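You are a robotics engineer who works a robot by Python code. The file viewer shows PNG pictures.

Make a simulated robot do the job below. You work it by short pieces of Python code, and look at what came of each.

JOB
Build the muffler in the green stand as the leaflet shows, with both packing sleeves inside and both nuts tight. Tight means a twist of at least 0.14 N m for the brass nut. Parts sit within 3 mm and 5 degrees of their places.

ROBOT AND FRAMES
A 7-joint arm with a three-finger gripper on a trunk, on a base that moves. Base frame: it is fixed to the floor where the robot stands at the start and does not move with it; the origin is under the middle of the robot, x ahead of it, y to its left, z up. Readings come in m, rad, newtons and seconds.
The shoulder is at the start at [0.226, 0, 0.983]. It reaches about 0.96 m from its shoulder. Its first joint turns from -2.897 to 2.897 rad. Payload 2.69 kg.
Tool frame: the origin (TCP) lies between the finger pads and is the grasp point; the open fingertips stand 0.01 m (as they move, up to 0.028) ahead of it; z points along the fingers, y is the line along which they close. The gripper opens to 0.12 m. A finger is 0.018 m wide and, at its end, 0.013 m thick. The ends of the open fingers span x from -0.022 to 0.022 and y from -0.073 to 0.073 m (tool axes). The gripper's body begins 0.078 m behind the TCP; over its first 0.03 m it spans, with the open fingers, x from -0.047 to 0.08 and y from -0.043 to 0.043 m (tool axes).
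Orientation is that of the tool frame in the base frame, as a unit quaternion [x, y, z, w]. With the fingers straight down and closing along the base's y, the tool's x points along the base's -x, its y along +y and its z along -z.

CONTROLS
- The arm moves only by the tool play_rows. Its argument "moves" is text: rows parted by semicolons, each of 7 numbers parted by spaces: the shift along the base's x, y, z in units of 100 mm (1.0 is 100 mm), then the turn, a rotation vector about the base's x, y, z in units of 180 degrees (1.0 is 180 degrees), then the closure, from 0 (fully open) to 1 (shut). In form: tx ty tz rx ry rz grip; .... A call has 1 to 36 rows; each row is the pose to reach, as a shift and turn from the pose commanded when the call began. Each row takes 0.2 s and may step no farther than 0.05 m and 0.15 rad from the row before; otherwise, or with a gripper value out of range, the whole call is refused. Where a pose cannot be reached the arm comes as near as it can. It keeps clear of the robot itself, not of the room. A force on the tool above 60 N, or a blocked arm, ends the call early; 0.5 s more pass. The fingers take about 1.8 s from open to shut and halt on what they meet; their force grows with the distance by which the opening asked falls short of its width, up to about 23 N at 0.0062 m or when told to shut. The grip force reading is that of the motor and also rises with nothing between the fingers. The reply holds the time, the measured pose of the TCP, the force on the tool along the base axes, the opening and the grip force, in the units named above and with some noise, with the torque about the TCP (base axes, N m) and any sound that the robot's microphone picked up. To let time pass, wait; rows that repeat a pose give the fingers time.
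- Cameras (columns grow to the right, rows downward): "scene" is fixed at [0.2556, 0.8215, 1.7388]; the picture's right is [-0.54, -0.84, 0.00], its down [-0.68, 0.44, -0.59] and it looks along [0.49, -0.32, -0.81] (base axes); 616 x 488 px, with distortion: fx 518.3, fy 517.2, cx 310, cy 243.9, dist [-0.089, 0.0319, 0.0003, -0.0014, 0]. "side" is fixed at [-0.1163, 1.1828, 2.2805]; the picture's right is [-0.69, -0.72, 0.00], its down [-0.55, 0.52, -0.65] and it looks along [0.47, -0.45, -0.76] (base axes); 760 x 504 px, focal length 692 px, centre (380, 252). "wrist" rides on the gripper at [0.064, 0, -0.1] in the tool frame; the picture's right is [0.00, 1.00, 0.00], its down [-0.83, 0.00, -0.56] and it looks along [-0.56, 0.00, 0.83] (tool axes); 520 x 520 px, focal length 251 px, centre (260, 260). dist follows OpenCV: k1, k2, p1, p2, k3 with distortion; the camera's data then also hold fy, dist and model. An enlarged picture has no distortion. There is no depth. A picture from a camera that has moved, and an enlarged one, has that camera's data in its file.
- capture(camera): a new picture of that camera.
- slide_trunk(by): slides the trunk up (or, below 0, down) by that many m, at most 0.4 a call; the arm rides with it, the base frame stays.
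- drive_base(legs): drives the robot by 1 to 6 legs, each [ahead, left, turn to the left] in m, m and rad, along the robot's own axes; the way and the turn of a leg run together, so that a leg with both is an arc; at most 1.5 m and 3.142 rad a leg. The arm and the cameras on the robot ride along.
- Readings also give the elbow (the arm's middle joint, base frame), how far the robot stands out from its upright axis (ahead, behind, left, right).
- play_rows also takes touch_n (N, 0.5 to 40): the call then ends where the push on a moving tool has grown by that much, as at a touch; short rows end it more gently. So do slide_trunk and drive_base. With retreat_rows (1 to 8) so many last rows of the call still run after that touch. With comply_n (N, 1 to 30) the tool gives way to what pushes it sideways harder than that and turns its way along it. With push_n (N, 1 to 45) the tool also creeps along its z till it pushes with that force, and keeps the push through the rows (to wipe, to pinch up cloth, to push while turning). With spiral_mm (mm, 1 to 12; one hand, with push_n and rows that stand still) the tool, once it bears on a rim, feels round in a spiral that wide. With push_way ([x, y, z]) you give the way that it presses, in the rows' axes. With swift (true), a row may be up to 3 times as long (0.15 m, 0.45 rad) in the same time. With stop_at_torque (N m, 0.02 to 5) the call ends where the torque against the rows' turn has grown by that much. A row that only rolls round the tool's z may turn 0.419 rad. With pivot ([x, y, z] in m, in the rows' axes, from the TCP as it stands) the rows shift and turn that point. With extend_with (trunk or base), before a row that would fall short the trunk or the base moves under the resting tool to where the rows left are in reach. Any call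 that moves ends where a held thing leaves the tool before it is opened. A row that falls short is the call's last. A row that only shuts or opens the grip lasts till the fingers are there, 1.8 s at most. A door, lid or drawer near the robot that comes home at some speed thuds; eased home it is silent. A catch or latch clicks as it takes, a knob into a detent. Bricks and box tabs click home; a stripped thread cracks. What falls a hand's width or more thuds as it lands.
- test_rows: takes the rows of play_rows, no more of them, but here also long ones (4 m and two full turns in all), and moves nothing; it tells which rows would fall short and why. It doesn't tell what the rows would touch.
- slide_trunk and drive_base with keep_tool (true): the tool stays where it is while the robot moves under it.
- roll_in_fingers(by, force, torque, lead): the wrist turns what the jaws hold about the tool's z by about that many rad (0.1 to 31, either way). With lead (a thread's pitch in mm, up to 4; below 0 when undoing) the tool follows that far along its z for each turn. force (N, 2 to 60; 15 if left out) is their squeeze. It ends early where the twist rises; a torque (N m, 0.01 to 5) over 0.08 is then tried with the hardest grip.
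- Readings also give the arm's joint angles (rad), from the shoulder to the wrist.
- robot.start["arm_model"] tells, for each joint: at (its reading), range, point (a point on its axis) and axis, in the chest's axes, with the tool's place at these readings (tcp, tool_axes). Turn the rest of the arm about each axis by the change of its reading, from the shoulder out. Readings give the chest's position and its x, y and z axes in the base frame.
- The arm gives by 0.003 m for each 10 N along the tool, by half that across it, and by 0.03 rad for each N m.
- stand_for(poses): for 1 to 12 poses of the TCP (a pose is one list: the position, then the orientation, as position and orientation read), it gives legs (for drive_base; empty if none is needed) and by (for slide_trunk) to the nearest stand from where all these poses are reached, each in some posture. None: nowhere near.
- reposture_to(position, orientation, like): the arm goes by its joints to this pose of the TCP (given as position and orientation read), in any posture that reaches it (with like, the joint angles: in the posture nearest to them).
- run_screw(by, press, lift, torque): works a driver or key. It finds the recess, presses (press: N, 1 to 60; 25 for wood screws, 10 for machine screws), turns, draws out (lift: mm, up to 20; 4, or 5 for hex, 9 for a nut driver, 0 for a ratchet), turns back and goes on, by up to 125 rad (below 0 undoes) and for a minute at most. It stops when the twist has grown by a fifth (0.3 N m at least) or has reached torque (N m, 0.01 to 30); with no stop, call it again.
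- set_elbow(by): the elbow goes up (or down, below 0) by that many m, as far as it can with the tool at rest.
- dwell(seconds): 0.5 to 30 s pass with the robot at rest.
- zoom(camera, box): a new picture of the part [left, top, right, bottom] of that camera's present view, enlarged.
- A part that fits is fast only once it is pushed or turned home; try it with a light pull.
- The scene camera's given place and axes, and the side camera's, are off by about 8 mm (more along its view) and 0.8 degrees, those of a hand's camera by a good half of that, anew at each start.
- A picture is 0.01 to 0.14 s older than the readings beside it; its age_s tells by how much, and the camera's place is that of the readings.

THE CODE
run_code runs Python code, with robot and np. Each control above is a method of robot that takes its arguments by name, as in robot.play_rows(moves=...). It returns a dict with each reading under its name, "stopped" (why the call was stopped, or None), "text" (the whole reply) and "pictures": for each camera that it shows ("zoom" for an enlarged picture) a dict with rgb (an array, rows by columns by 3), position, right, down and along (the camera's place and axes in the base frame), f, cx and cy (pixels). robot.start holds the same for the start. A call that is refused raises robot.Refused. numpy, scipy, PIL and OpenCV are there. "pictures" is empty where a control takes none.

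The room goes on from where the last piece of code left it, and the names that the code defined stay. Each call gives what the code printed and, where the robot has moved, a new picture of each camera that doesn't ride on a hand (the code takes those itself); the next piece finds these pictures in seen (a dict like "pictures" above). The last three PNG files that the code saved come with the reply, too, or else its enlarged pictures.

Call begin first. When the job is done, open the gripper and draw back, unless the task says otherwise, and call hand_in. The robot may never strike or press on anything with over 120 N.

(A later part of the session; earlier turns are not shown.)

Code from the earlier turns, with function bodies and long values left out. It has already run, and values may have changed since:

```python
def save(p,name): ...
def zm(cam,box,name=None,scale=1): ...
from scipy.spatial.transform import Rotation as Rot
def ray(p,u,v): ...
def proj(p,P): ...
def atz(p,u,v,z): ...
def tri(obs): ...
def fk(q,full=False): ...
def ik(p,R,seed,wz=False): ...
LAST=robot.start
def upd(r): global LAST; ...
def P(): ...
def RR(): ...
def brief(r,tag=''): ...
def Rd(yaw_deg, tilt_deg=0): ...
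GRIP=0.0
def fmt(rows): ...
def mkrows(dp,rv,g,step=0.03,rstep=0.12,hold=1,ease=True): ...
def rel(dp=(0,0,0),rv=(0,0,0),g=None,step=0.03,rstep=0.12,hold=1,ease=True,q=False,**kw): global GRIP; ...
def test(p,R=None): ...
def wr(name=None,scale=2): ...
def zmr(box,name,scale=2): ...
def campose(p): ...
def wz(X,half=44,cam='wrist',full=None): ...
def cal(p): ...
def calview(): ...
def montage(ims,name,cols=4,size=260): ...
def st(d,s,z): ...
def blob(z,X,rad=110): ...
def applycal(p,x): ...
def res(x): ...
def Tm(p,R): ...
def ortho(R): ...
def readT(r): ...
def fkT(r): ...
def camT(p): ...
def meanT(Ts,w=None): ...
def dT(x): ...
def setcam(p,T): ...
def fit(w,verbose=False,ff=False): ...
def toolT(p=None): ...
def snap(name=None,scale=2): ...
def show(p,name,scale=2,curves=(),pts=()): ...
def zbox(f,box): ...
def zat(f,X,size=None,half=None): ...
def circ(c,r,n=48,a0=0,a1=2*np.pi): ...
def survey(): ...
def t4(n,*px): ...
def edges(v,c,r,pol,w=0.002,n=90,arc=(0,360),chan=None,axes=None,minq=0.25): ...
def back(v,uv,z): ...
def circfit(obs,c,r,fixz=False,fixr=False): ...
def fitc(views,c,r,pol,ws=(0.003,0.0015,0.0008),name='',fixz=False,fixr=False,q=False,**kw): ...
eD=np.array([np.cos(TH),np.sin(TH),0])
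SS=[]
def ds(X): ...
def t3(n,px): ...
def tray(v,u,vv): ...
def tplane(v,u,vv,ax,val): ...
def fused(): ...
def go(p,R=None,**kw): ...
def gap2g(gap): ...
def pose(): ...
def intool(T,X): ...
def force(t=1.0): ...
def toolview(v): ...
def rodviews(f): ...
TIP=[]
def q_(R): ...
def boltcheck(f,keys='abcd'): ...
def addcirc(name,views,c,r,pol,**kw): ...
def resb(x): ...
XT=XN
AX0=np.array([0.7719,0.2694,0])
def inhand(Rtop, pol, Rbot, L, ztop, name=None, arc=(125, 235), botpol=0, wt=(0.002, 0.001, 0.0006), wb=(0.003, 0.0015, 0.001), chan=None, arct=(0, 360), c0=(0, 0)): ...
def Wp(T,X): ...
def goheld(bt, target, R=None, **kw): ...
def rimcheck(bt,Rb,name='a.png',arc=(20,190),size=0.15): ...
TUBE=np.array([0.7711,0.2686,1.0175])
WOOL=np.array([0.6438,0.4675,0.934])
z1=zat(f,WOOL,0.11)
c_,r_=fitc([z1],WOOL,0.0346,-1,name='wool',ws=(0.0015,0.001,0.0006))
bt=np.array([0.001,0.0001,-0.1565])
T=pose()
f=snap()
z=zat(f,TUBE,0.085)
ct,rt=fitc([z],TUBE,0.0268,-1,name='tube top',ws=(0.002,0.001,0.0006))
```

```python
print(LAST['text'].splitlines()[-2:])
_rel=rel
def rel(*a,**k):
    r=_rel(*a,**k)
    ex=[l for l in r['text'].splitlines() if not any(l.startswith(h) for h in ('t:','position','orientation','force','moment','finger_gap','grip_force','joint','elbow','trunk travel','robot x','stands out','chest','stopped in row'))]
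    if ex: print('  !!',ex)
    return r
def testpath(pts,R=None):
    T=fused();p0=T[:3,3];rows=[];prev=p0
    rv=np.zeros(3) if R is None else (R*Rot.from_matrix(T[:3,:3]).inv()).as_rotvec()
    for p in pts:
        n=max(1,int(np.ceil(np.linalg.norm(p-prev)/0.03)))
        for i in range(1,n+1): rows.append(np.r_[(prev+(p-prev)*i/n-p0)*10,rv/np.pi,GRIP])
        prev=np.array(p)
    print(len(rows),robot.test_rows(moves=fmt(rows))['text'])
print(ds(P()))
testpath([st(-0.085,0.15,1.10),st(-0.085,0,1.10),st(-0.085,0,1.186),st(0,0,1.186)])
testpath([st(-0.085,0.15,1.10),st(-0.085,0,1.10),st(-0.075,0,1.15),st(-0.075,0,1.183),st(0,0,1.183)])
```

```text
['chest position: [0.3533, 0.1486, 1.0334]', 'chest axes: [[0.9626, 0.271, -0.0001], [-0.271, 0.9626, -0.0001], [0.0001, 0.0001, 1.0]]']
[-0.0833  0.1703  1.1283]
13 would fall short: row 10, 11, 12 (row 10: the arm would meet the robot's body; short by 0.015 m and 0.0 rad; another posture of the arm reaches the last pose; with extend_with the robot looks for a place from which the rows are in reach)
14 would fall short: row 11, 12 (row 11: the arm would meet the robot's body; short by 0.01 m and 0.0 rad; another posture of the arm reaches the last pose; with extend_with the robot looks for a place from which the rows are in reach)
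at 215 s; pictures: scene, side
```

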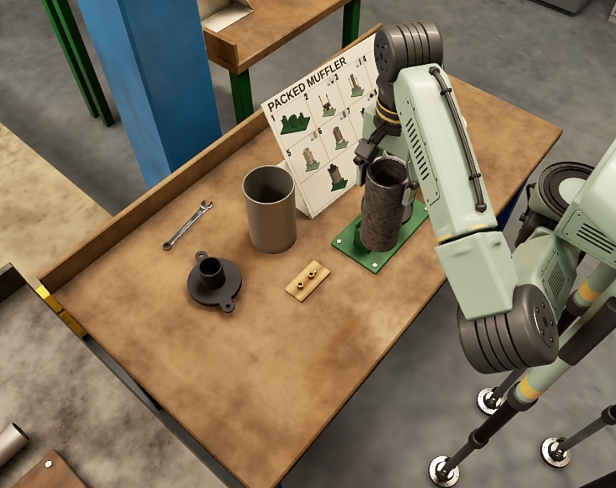

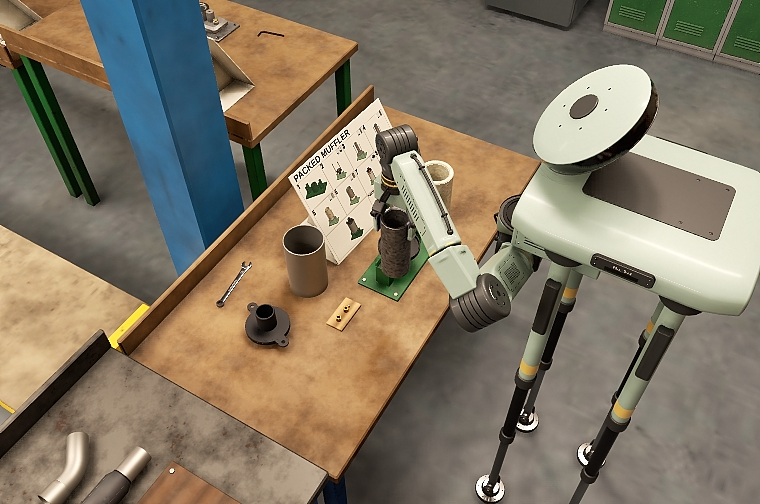

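```python
print(LAST['text'])
def drive(legs,**k):
    r=upd(robot.drive_base(legs=legs,**k));print('robot',r['robot x, y, heading'],'in table frame',ds(np.r_[r['robot x, y, heading'][:2],0])[:2],'tool',ds(P()),r['stopped']);return r
drive([[0.03,0.2,0]])
testpath([st(-0.06,0.3,1.11),st(-0.09,0.15,1.12),st(-0.09,0,1.15),st(-0.09,0,1.186),st(0,0,1.186)])
testpath([st(-0.06,0.3,1.11),st(-0.09,0.15,1.12),st(-0.09,0,1.15),st(-0.09,0,1.195),st(0,0,1.195)])
```

```text
t: 214.5
position: [0.645, 0.4097, 1.1283]
orientation: [0.604, 0.797, -0.003, 0.0]
force: [0.0, 0.0, -1.5]
moment: [-0.01, 0.01, -0.05]
finger_gap: 0.0698
grip_force: 22.7
joint angles: [-1.728, 1.955, 0.822, 1.991, -2.3, -2.011, 0.984]
elbow: [0.3404, 0.48, 1.1886]
out of reach, approached as far as the arm can: row 1 (row 1: the arm would meet the robot's body; short by 0.004 m and 0.0 rad)
joints allow a turn about the tool's z of: [1.92, 0.0]
trunk travel left (down, up): [-0.611, 0.002]
robot x, y, heading: [0.2341, 0.1153, 0.274]
stands out: [0.534, 0.306, 0.402, 0.306]
chest position: [0.3533, 0.1486, 1.0334]
chest axes: [[0.9626, 0.271, -0.0001], [-0.271, 0.9626, -0.0001], [0.0001, 0.0001, 1.0]]
robot [0.2082, 0.3145, 0.276] in table frame [-0.5294  0.1995] tool [-0.0507  0.3658  1.1282] None
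21 every row is in reach
21 would fall short: row 21 (row 21: joint 2, 6 at its end (1 is at the shoulder); short by 0.011 m and 0.0 rad; no clear posture reaches the last pose from here; it does with the base 0.1 m ahead and 0.0 to the left; it does with the tool turned by [0.227, -0.122, 0.0] rad about the base axes; with extend_with the robot looks for a place from which the rows are in reach)
at 217 s; pictures: scene, side
```

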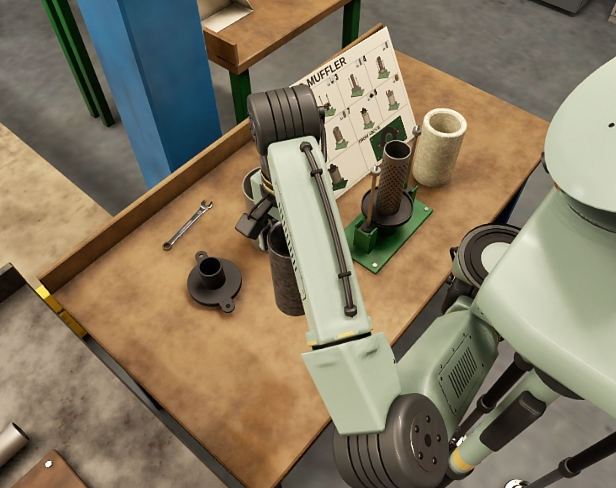

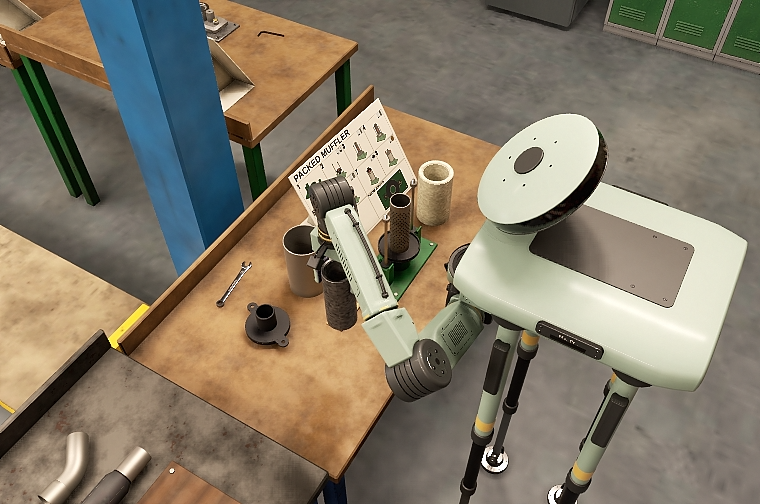

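```python
_rel2=rel
def rel(*a,**k):
    r=_rel2(*a,**k)
    if 'out of reach' in r['text']: raise RuntimeError('fell short')
    return r
go(st(-0.06,0.3,1.11),None,step=0.02,q=True)
go(st(-0.09,0.15,1.12),Rd(-74),step=0.02,q=True)
go(st(-0.09,0,1.15),Rd(-74),step=0.02,q=True)
f=snap();z=zat(f,TUBE,0.085);ct,rt=fitc([z],TUBE,0.0268,-1,name='tube top',ws=(0.002,0.001,0.0006));boltcheck(f)
go(st(-0.09,0,1.185),Rd(-74),step=0.015);T=pose();print(Wp(T,bt),LAST['joint angles'])
f=snap();z=zat(f,TUBE,0.085);ct,rt=fitc([z],TUBE,0.0268,-1,name='tube top',ws=(0.002,0.001,0.0006));boltcheck(f)
show(f,'a.png',1.5,[circ(ct,rt)])
```

```text
tube top c [0.7703 0.2689 1.0175] D 53.2 e 0.02 [([0.7703, 0.2689], 53.2, 0.02, 59)]
bolts [('a', [-0.3, 0.0], 1615), ('b', [-0.3, 0.1], 1532)]
 t 224.8 p [0.6842, 0.2453, 1.1846] yaw -74.2 z [ 0.     0.007 -1.   ] F [-0.1, 0.2, -0.5] M [-0.01, 0.02, -0.03] gap 0.0698 gf 22.7 stop: None
fused [0.6845 0.2454 1.1846] yaw -74.16 z [-0.0002  0.0066 -1.    ] elbow [0.6495, 0.5583, 1.2451]
[0.6848 0.2455 1.0281] [-0.497, 2.133, 0.777, 1.874, -2.431, -2.007, -0.248]
tube top c [0.7705 0.2688 1.0175] D 53.3 e 0.03 [([0.7705, 0.2688], 53.3, 0.03, 74)]
bolts [('a', [0.1, 0.2], 1359), ('b', [0.1, 0.4], 1271)]
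at 225 s; pictures: scene, side, a.png
```

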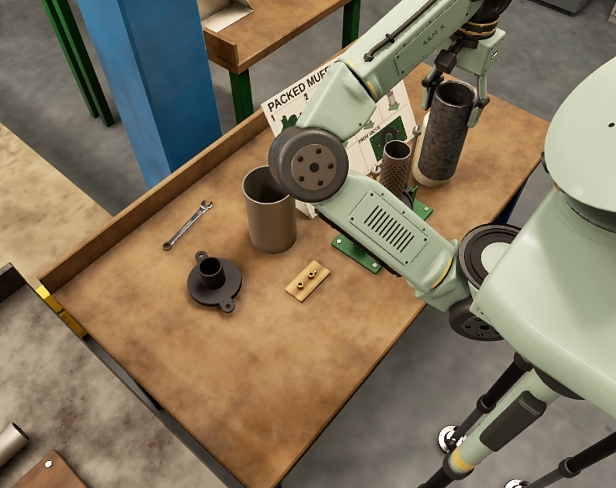

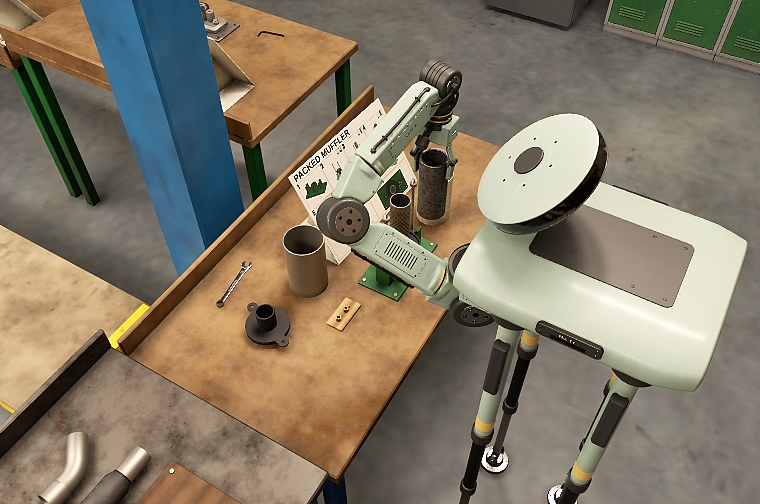

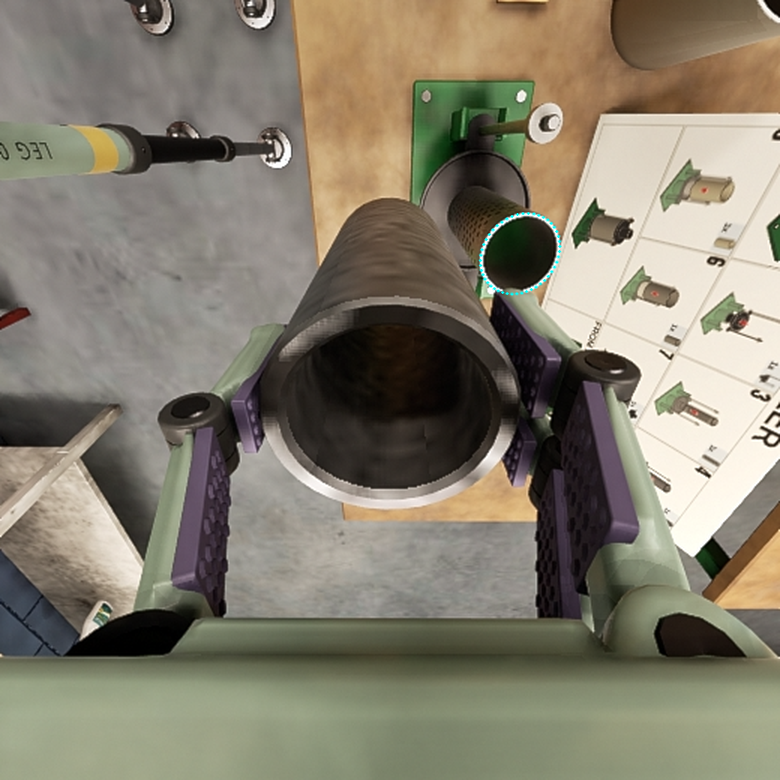

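```python
def collar(f,j=1,name=None):
    X=np.r_[TIP[j][:2],1.0178];z=zat(f,X,0.04)
    c,r=fitc([z],X,0.0096,0,q=True,ws=(0.0015,0.0007,0.0004))
    if name: show(z,name,1,[circ(c,r)])
    print('collar',c,'D %.2f'%(2000*r));return c
cc=collar(f,name='b.png');REL=ct-cc;print(REL)
goheld(bt,[0.7707,0.2688,1.027],Rd(-74),step=0.008,touch_n=3);T=pose();print(Wp(T,bt),LAST['joint angles'])
f=snap();cc=collar(f,name='c.png');boltcheck(f);print('bottom - tube (mm)',(Wp(f['T'],bt)-(cc+REL))*1000)
show(f,'a.png',1.5)
```

```text
collar [0.7507 0.34   1.0178] D 19.00
[ 0.0198 -0.0712 -0.0003]
 t 229.1 p [0.7708, 0.269, 1.1855] yaw -74.3 z [ 0.007 -0.    -1.   ] F [0.4, -0.5, -1.1] M [-0.02, 0.0, 0.01] gap 0.0698 gf 22.8 stop: None
fused [0.7705 0.2696 1.1845] yaw -74.20 z [ 0.0056 -0.0008 -1.    ] elbow [0.6539, 0.5632, 1.2419]
[0.7718 0.2686 1.028 ] [-0.517, 2.133, 0.925, 1.703, -2.288, -2.018, 0.021]
collar [0.7513 0.3403 1.0178] D 18.91
bolts [('a', [0.8, 0.1], 1351), ('b', [0.9, 0.4], 1331)]
bottom - tube (mm) [ 0.6873 -0.5683 10.4942]
at 229 s; pictures: scene, side, b.png, c.png, a.png
```

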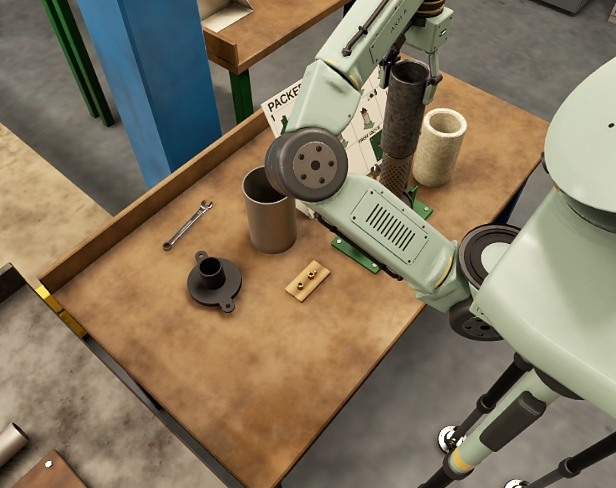

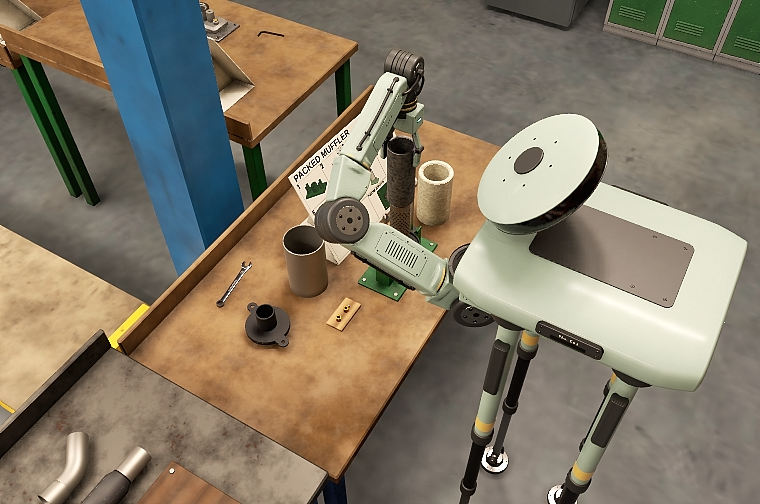

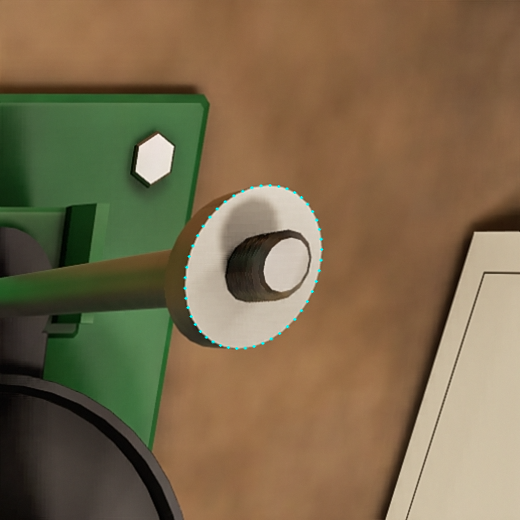

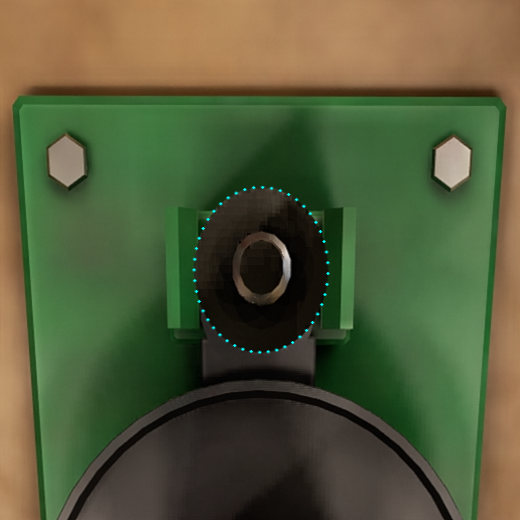

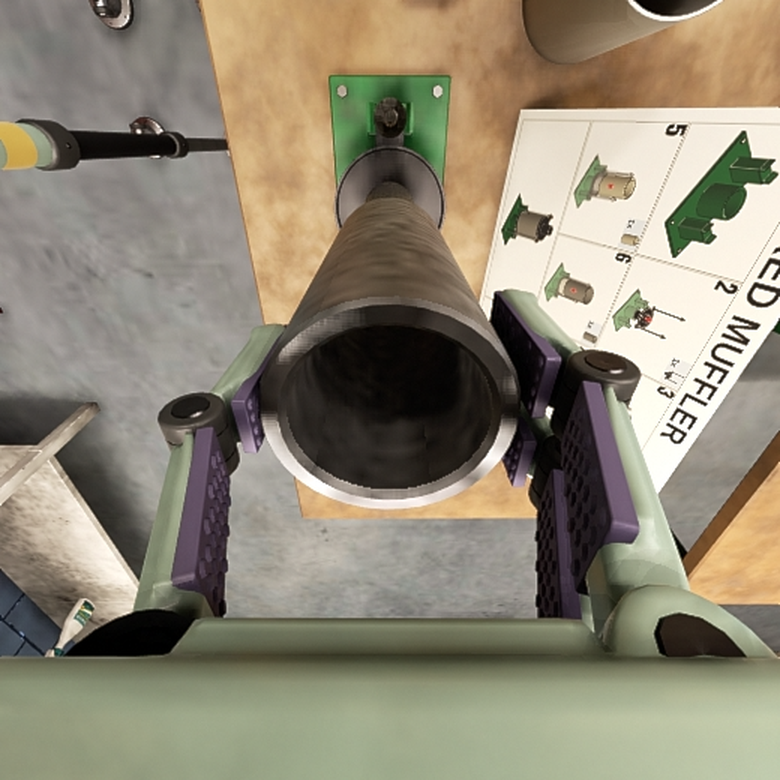

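```python
def relheld(bt,dp,R=None,**kw):
    T=fused();return goheld(bt,Wp(T,bt)+np.array(dp),R,**kw)
relheld(bt,(-0.0007,0.0005,-0.006),Rd(-74),step=0.003,touch_n=3);pose()
f=snap();cc=collar(f);e=Wp(f['T'],bt)-(cc+REL);print('bottom - tube (mm)',e*1000)
if np.linalg.norm(e[:2])>0.0008:
    rel((-e[0],-e[1],0),q=True);f=snap();cc=collar(f);e=Wp(f['T'],bt)-(cc+REL);print('bottom - tube (mm)',e*1000)
if np.linalg.norm(e[:2])<0.0015:
    r=rel((0,0,-0.025),step=0.002,touch_n=3,ease=False);T=pose();print(Wp(T,bt));force(0.6)
    f=snap();cc=collar(f);e=Wp(f['T'],bt)-(cc+REL);print('bottom - tube (mm)',e*1000)
zm('scene',[350,50,470,220],'a.png',1.5)
```

```text
t 230.6 p [0.771, 0.2691, 1.1781] yaw -73.7 z [-0.008 -0.004 -1.   ] F [-0.2, 0.0, -1.6] M [-0.03, -0.01, 0.02] gap 0.0698 gf 22.7 stop: None
fused [0.771  0.2695 1.1778] yaw -73.68 z [-0.0081 -0.0035 -1.    ] elbow [0.6536, 0.5648, 1.2381]
collar [0.7504 0.3395 1.0178] D 18.94
bottom - tube (mm) [-0.0812 -0.2847  3.8451]
 t 233.5 p [0.7717, 0.2711, 1.1536] yaw -73.7 z [-0.008 -0.004 -1.   ] F [-0.7, -0.7, -2.2] M [-0.02, 0.0, 0.0] gap 0.0698 gf 22.4 stop: None
fused [0.7716 0.2707 1.1531] yaw -73.67 z [-0.0075 -0.0034 -1.    ] elbow [0.6562, 0.5758, 1.227]
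[0.7708 0.2692 0.9966]
mean F [-0.7, 0.5, -0.8] M [0.01, 0.01, -0.02] gap 0.0698 gf 23.0
collar [0.7512 0.3401 1.0178] D 18.98
bottom - tube (mm) [ -0.02     0.052  -21.2876]
at 234 s; pictures: scene, side, a.png
```

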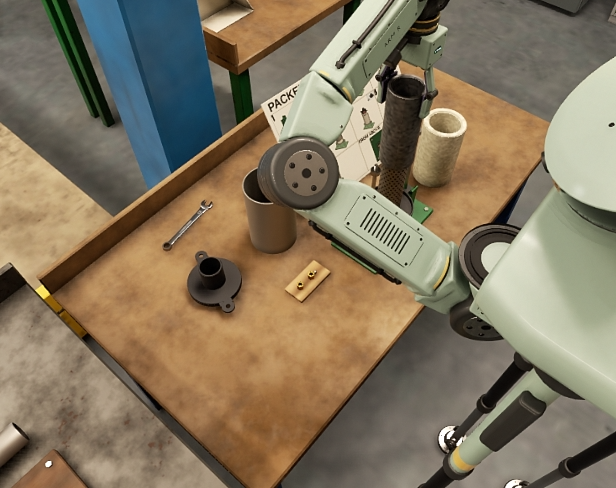

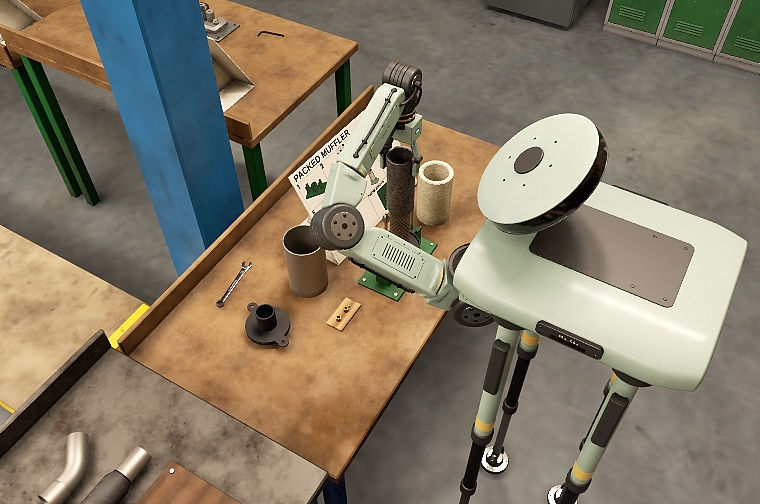

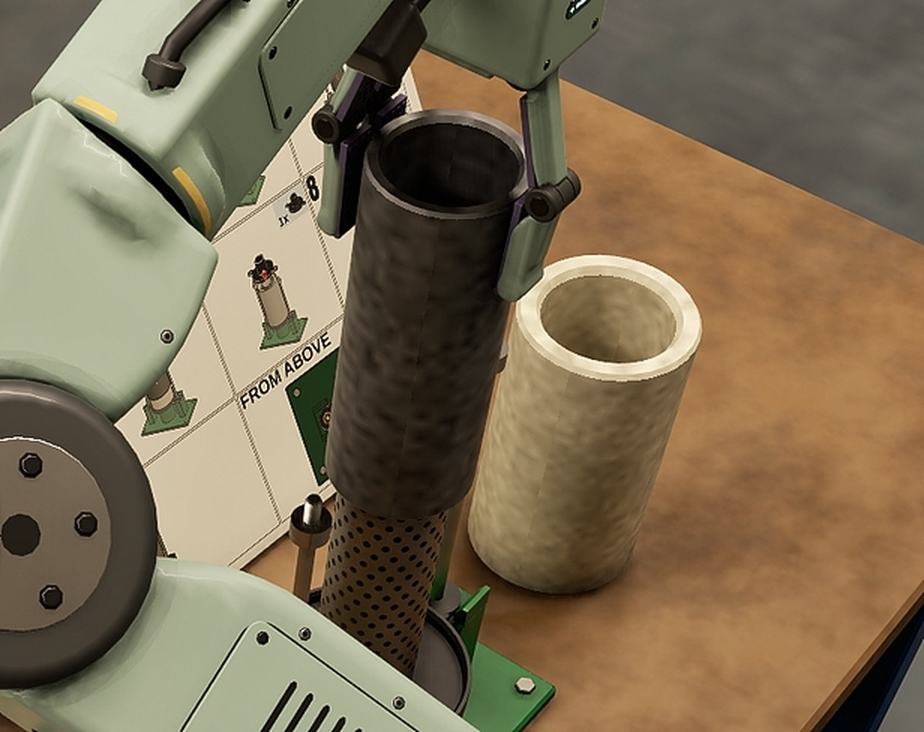

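```python
def halfR(yaw,k=0.5):
    T=fused();Rc=Rot.from_matrix(T[:3,:3]);return Rot.from_rotvec((Rd(yaw)*Rc.inv()).as_rotvec()*k)*Rc
r=goheld(bt,[0.7710,0.2689,0.95],halfR(-74),step=0.004,touch_n=4);T=pose();print(Wp(T,bt))
if not r['stopped']:
    r=goheld(bt,[0.7711,0.2690,0.90],None,step=0.004,touch_n=4);T=pose();print(Wp(T,bt))
if not r['stopped']:
    r=goheld(bt,[0.7713,0.2691,0.85],None,step=0.004,touch_n=4);T=pose();print(Wp(T,bt))
if not r['stopped']:
    r=rel((0,0,-0.016),step=0.002,touch_n=4,ease=False);T=pose();print(Wp(T,bt))
force(0.6)
e=rimcheck(bt,0.0355,arc=(40,170))
```

```text
t 237.5 p [0.7714, 0.2703, 1.1066] yaw -74.3 z [-0.004 -0.002 -1.   ] F [0.8, -0.1, -1.0] M [-0.01, -0.02, 0.0] gap 0.0698 gf 22.4 stop: None
fused [0.7708 0.2701 1.1062] yaw -74.22 z [-0.0044 -0.0015 -1.    ] elbow [0.6626, 0.5897, 1.2087]
[0.7705 0.2689 0.9497]
 t 241.2 p [0.7706, 0.2692, 1.0571] yaw -74.3 z [-0.004 -0.002 -1.   ] F [0.7, 0.4, -0.4] M [0.0, 0.0, 0.02] gap 0.0698 gf 22.5 stop: None
fused [0.7706 0.2695 1.0562] yaw -74.21 z [-0.0045 -0.0015 -1.    ] elbow [0.6622, 0.5993, 1.1878]
[0.7703 0.2683 0.8997]
 t 244.5 p [0.7704, 0.2704, 1.0076] yaw -74.3 z [-0.004 -0.002 -1.   ] F [0.5, -1.0, -1.8] M [0.02, 0.02, -0.05] gap 0.0698 gf 22.4 stop: None
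fused [0.7707 0.2705 1.0072] yaw -74.24 z [-0.0046 -0.0018 -1.    ] elbow [0.6681, 0.6105, 1.1674]
[0.7703 0.2693 0.8507]
 t 246.6 p [0.7716, 0.2704, 0.9955] yaw -74.3 z [-0.004 -0.002 -1.   ] F [-0.5, -0.5, 1.1] M [-0.01, -0.07, -0.03] gap 0.0698 gf 22.7 stop: stopped in row 8: the force on the tool changed by as much as was asked; the commanded pose now lies on the row's line, as far along as the tool got
fused [0.7718 0.2706 0.9962] yaw -74.25 z [-0.0034 -0.0026 -1.    ] elbow [0.6679, 0.6116, 1.1589]
[0.7716 0.2693 0.8397]
mean F [-0.6, -0.8, 0.6] M [0.0, -0.08, 0.01] gap 0.0698 gf 22.7
rim c [0.7722 0.2689 0.8465] D 112.8 e 0.04 [([0.7722, 0.2689], 112.8, 0.04, 90)]
bottom [0.7716 0.2693 0.8397] bottom - rim centre (mm) [-0.6908  0.4235 -6.788 ]
at 247 s; pictures: scene, side, a.png
```

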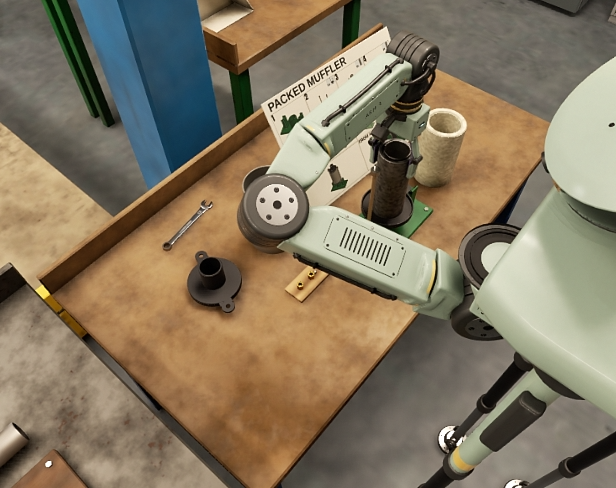

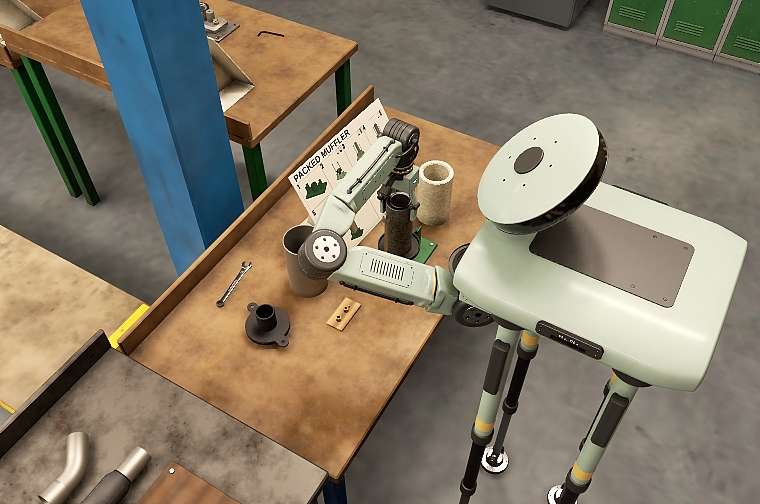

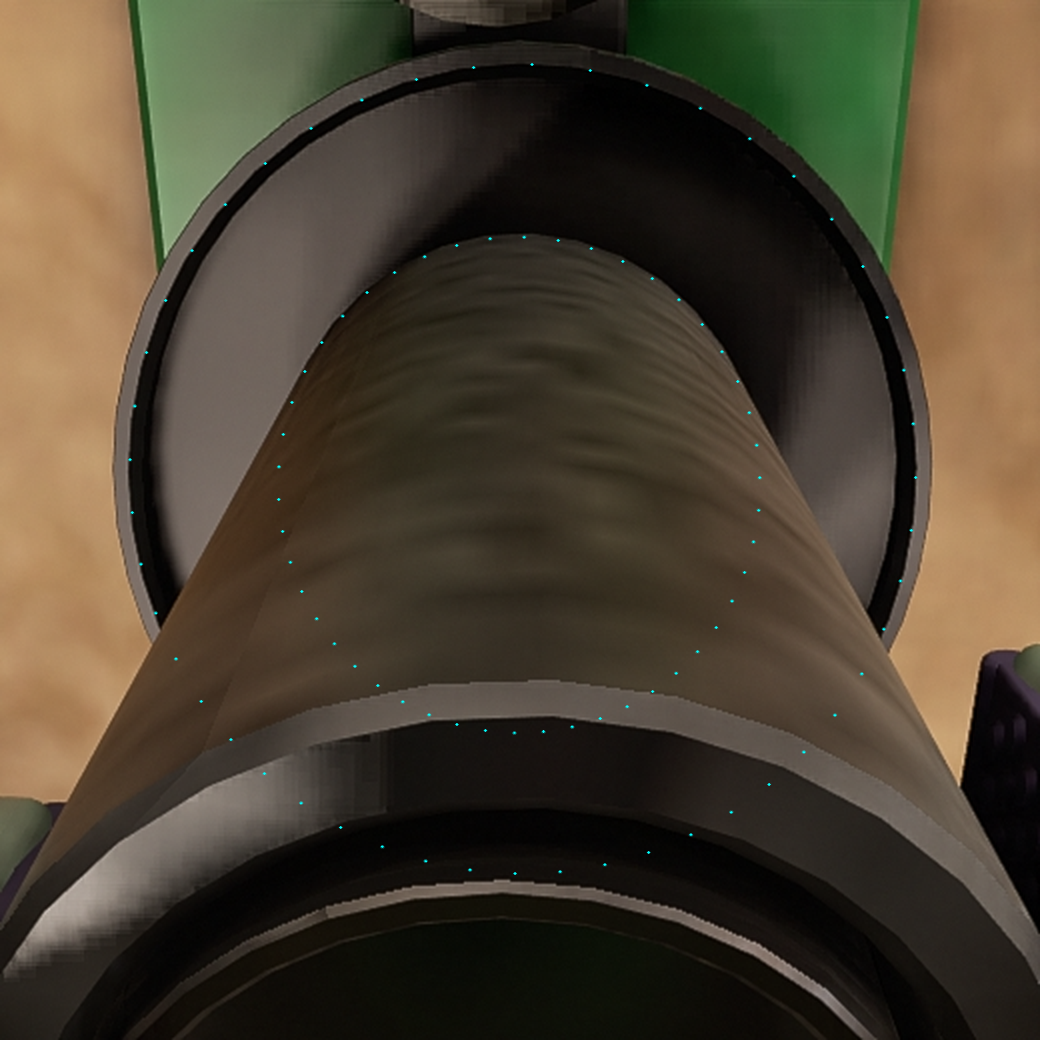

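```python
rel(g=gap2g(0.09),hold=2)
rel((0,0,0.07),step=0.008,touch_n=4,q=True)
f=snap();z=zat(f,AX0+[0,0,1.015],0.11);WV=[z]
go(st(0,0,1.11),None,g=0.0,q=True);f=snap();z=zat(f,AX0+[0,0,1.015],0.11);WV.append(z)
ct,rt=fitc(WV,TUBE,0.0266,-1,name='tube top',ws=(0.001,0.0007,0.0005))
cw,rw=fitc(WV,AX0+[0,0,1.0135],0.0346,-1,name='wool top',ws=(0.002,0.001,0.0006),fixz=True)
show(WV[0],'a.png',1.5,[circ(ct,rt),circ(cw,rw)])
PALE=np.array([0.846,0.052,0.934])
go(PALE+[-0.01,0.04,0.16],Rd(-74));pose();f=snap();PL=[zat(f,PALE,0.15)]
show(f,'b.png',1.5,[circ(PALE,0.048)])
```

```text
t 248.1 p [0.7715, 0.2704, 0.9955] yaw -74.3 z [-0.004 -0.002 -1.   ] F [-0.1, -0.9, 0.0] M [0.01, -0.02, 0.0] gap 0.0903 gf 0.1 stop: None
  !! ['mean force: [0.13, -0.02, -0.07]']
tube top c [0.7714 0.2692 1.0181] D 53.1 e 0.18 [([0.7717, 0.2689], 53.3, 0.05, 90), ([0.7711, 0.2689], 53.6, 0.03, 90)]
wool top c [0.7714 0.2697 1.0135] D 69.6 e 0.17 [([0.7718, 0.2695], 69.4, 0.04, 69), ([0.7712, 0.2697], 69.5, 0.04, 89)]
 t 254.9 p [0.8375, 0.0918, 1.0937] yaw -73.6 z [-0.001 -0.002 -1.   ] F [0.2, -0.3, 0.4] M [-0.01, 0.01, 0.01] gap 0.1199 gf 0.0 stop: None
fused [0.8376 0.0917 1.0937] yaw -73.65 z [-0.0009 -0.0023 -1.    ] elbow [0.738, 0.4202, 1.2103]
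at 255 s; pictures: scene, side, a.png, b.png
```

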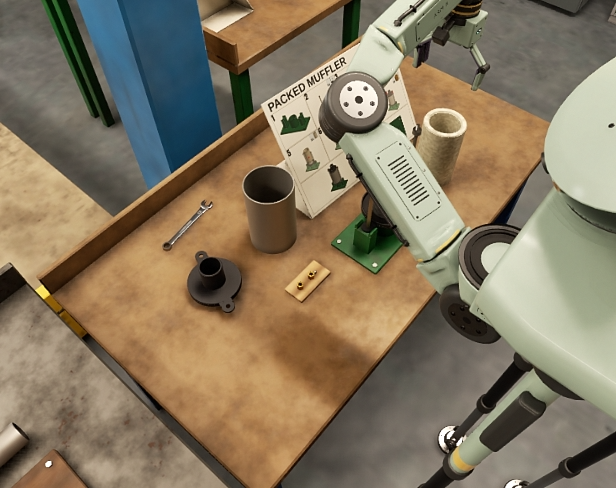

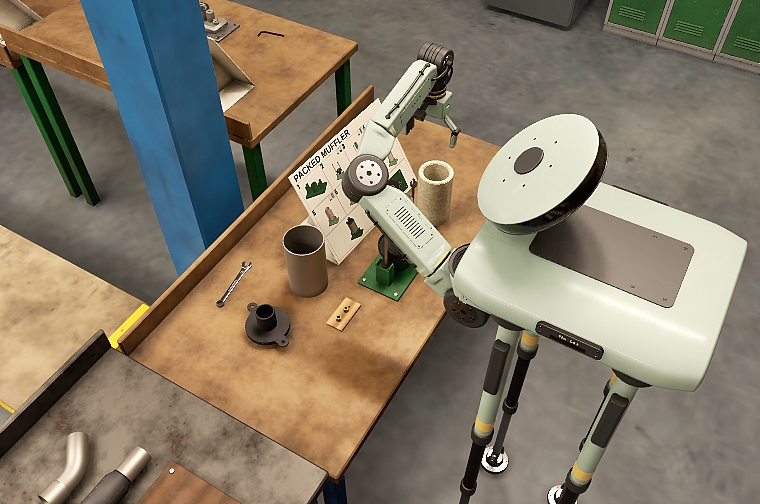

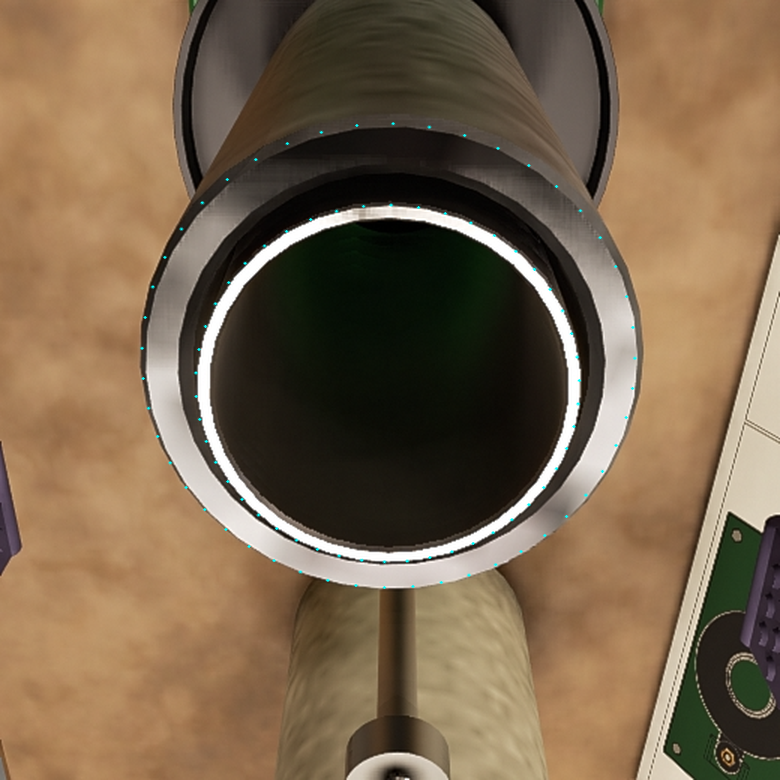

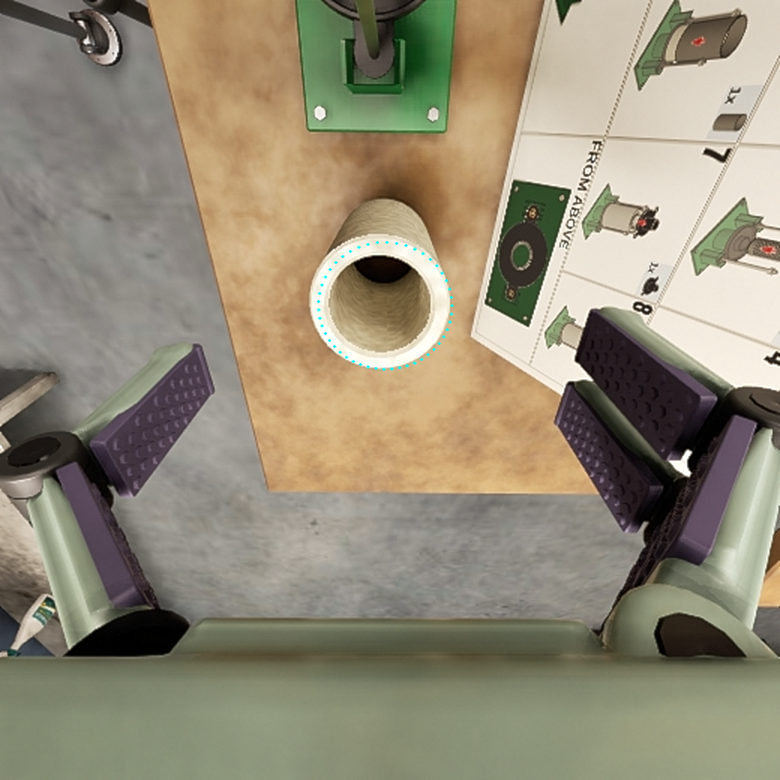

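```python
PALE=np.array([0.8425,0.0535,0.934])
def elbow_up(zmin=1.215):
    if LAST['elbow'][2]<zmin-0.005:
        r=upd(robot.set_elbow(by=zmin-LAST['elbow'][2]));print('elbow',r['elbow'],r['stopped'])
go(PALE+[0,0,0.11],Rd(-74),q=True);elbow_up()
go(PALE+[0,0,0.05],Rd(-74),step=0.012,q=True);elbow_up();pose()
f=snap();PL.append(zat(f,PALE,0.15))
cpl,rpl=fitc(PL+[setcam(SS[1]['pale'],SS[1]['pale']['T']@XT)],PALE-[0,0,0.002],0.0505,-1,name='pale out',ws=(0.003,0.0015,0.0008))
ci,ri=fitc(PL,np.r_[cpl[:2],0.932],0.037,+1,name='pale in',ws=(0.003,0.0015,0.0008),arc=(-150,0))
show(PL[-1],'a.png',2,[circ(cpl,rpl),circ(ci,ri)])
```

```text
elbow [0.7363, 0.3959, 1.2131] None
elbow [0.7359, 0.4009, 1.2164] None
fused [0.842  0.0551 0.9834] yaw -74.17 z [ 0.0029  0.0062 -1.    ] elbow [0.7359, 0.4009, 1.2164]
pale out c [0.8417 0.0525 0.9304] D 101.6 e 0.27 [([0.8416, 0.0531], 100.8, 0.05, 90), ([0.8406, 0.0535], 100.4, 0.09, 80), ([0.8415, 0.0546], 101.0, 0.23, 90)]
pale in c [0.8421 0.05   0.923 ] D 75.6 e 0.13 [([0.8415, 0.0536], 73.3, 0.05, 90), ([0.8404, 0.0542], 72.6, 0.05, 90)]
at 260 s; pictures: scene, side, a.png
```

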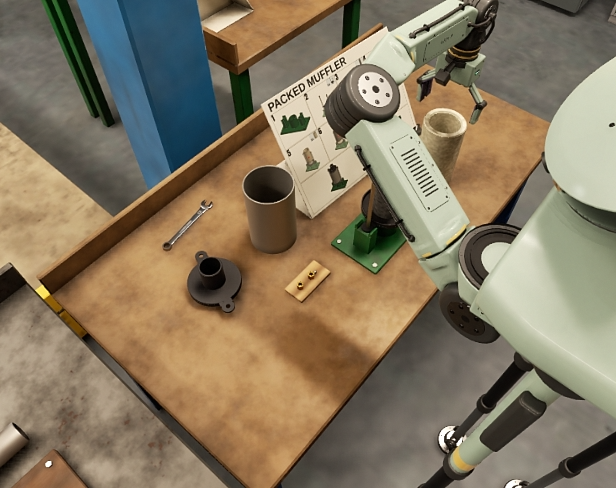

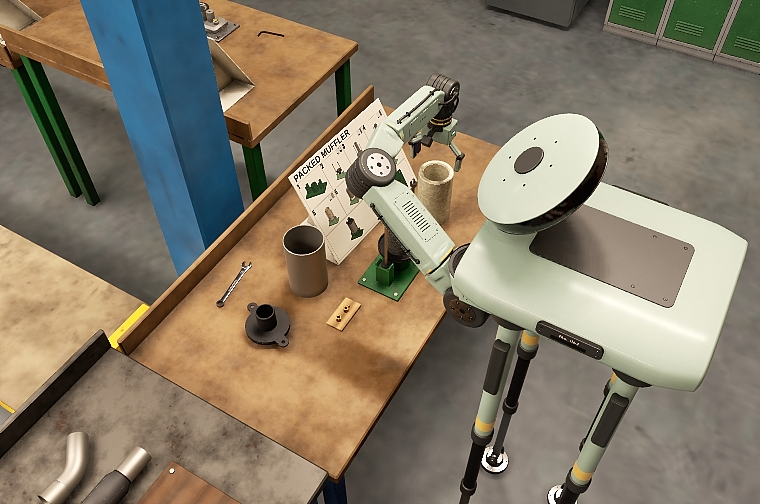

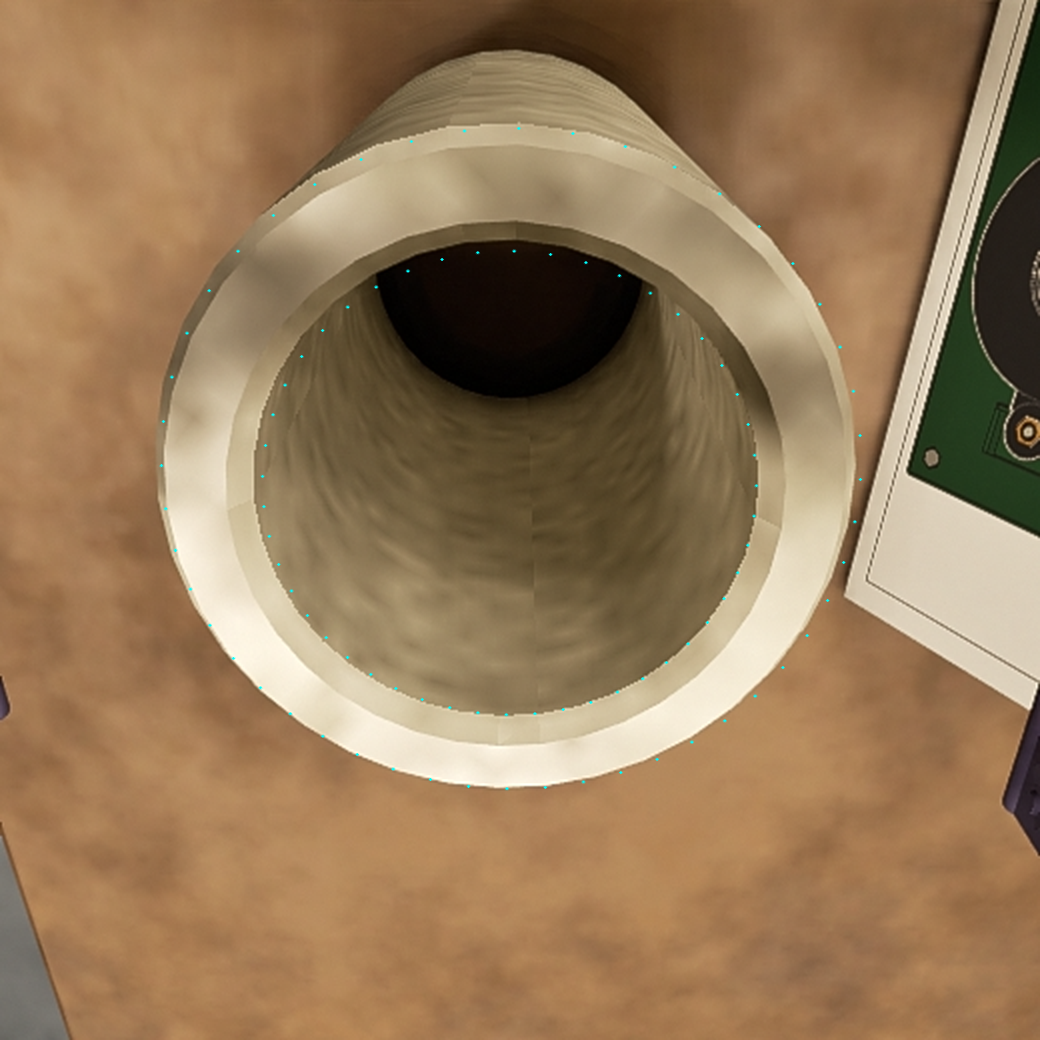

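```python
PALE=np.array([0.8412,0.0530,0.933])
r=go(PALE+[0,0,0.02],halfR(-74),step=0.008,touch_n=3);elbow_up(1.21)
r=go(PALE+[0,0,-0.022],halfR(-74),step=0.006,touch_n=3);T=pose()
f=snap();z1=zat(f,PALE,0.15)
c_,r_=fitc([z1],PALE-[0,0,0.002],0.0507,-1,name='pale',ws=(0.002,0.001,0.0006));print(intool(f['T'],c_))
show(z1,'a.png',1.5,[circ(c_,r_)])
```

```text
t 262.1 p [0.8428, 0.0528, 0.9539] yaw -73.9 z [ 0.001  0.002 -1.   ] F [-1.3, 0.3, -0.4] M [0.02, -0.02, 0.02] gap 0.1199 gf 0.0 stop: None
elbow [0.744, 0.4002, 1.1986] None
 t 265.4 p [0.8407, 0.0524, 0.9105] yaw -73.9 z [ 0.001  0.002 -1.   ] F [0.0, -0.1, -0.4] M [0.01, 0.01, -0.01] gap 0.1199 gf 0.1 stop: None
fused [0.8405 0.0524 0.9099] yaw -73.92 z [ 0.0018  0.0016 -1.    ] elbow [0.7693, 0.4082, 1.1373]
pale c [0.8414 0.0524 0.931 ] D 103.0 e 0.26 [([0.8414, 0.0524], 103.0, 0.26, 85)]
[ -0.2551   0.9623 -21.091 ]
at 265 s; pictures: scene, side, a.png
```

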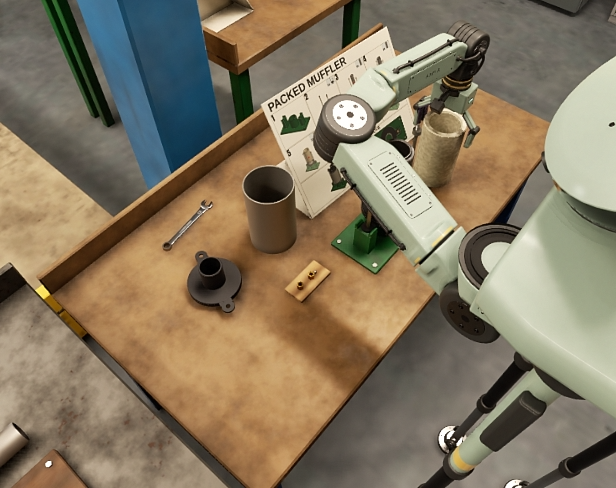

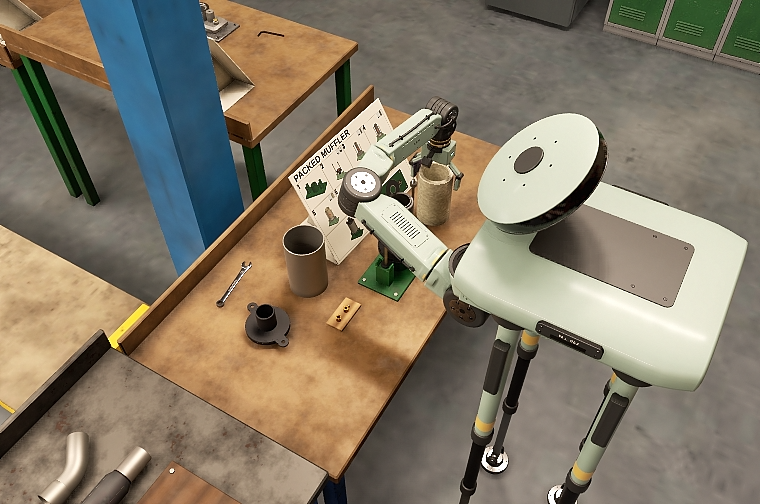

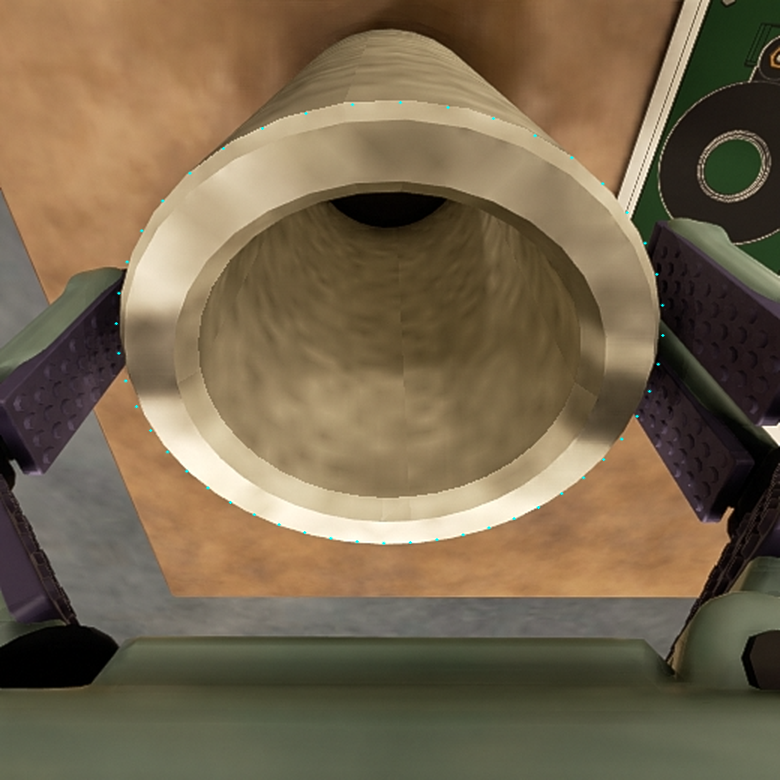

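```python
rel(eD*0.0007,g=gap2g(0.107),q=True)
r=rel(g=1.0,hold=3);force(0.5);ZG=fused()[2,3];print(ZG)
a,b,f=inhand(0.0368,+1,0.0505,0.167,0.0195,None,arct=(-80,80),wt=(0.002,0.001,0.0006),arc=(150,210))
r=rel((0,0,0.04),step=0.006);force(0.5);print(r['elbow'])
a,b,f=inhand(0.0368,+1,0.0505,0.167,0.0195,'a.png',arct=(-80,80),wt=(0.002,0.001,0.0006),arc=(150,210))
```

```text
t 267.6 p [0.8414, 0.0519, 0.9116] yaw -73.9 z [ 0.001  0.002 -1.   ] F [-0.4, 0.0, -0.2] M [0.02, -0.04, 0.03] gap 0.1009 gf 22.6 stop: None
  !! ['mean force: [-0.18, -0.17, 0.23]']
mean F [-0.6, -0.8, 0.4] M [0.01, -0.02, 0.02] gap 0.1009 gf 22.8
0.9106207734626408
top [-1.644  0.277 19.5  ] D 73.89 bottom [  -1.4975   -0.0648 -147.5   ] | world top [0.8404 0.0534 0.9301] bottom [0.8403 0.0536 0.7631]
 t 270.2 p [0.8403, 0.0521, 0.9504] yaw -73.9 z [ 0.001  0.002 -1.   ] F [0.4, 0.7, -1.4] M [0.03, 0.0, 0.02] gap 0.1009 gf 22.7 stop: None
mean F [0.4, -0.4, -1.0] M [0.02, -0.01, -0.01] gap 0.1009 gf 22.8
[0.768, 0.4016, 1.1509]
top [-1.621   0.2902 19.5   ] D 73.85 bottom [  -1.4979   -0.1184 -147.5   ] | world top [0.8404 0.054  0.9697] bottom [0.8403 0.054  0.8027]
at 271 s; pictures: scene, side, a.png
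```

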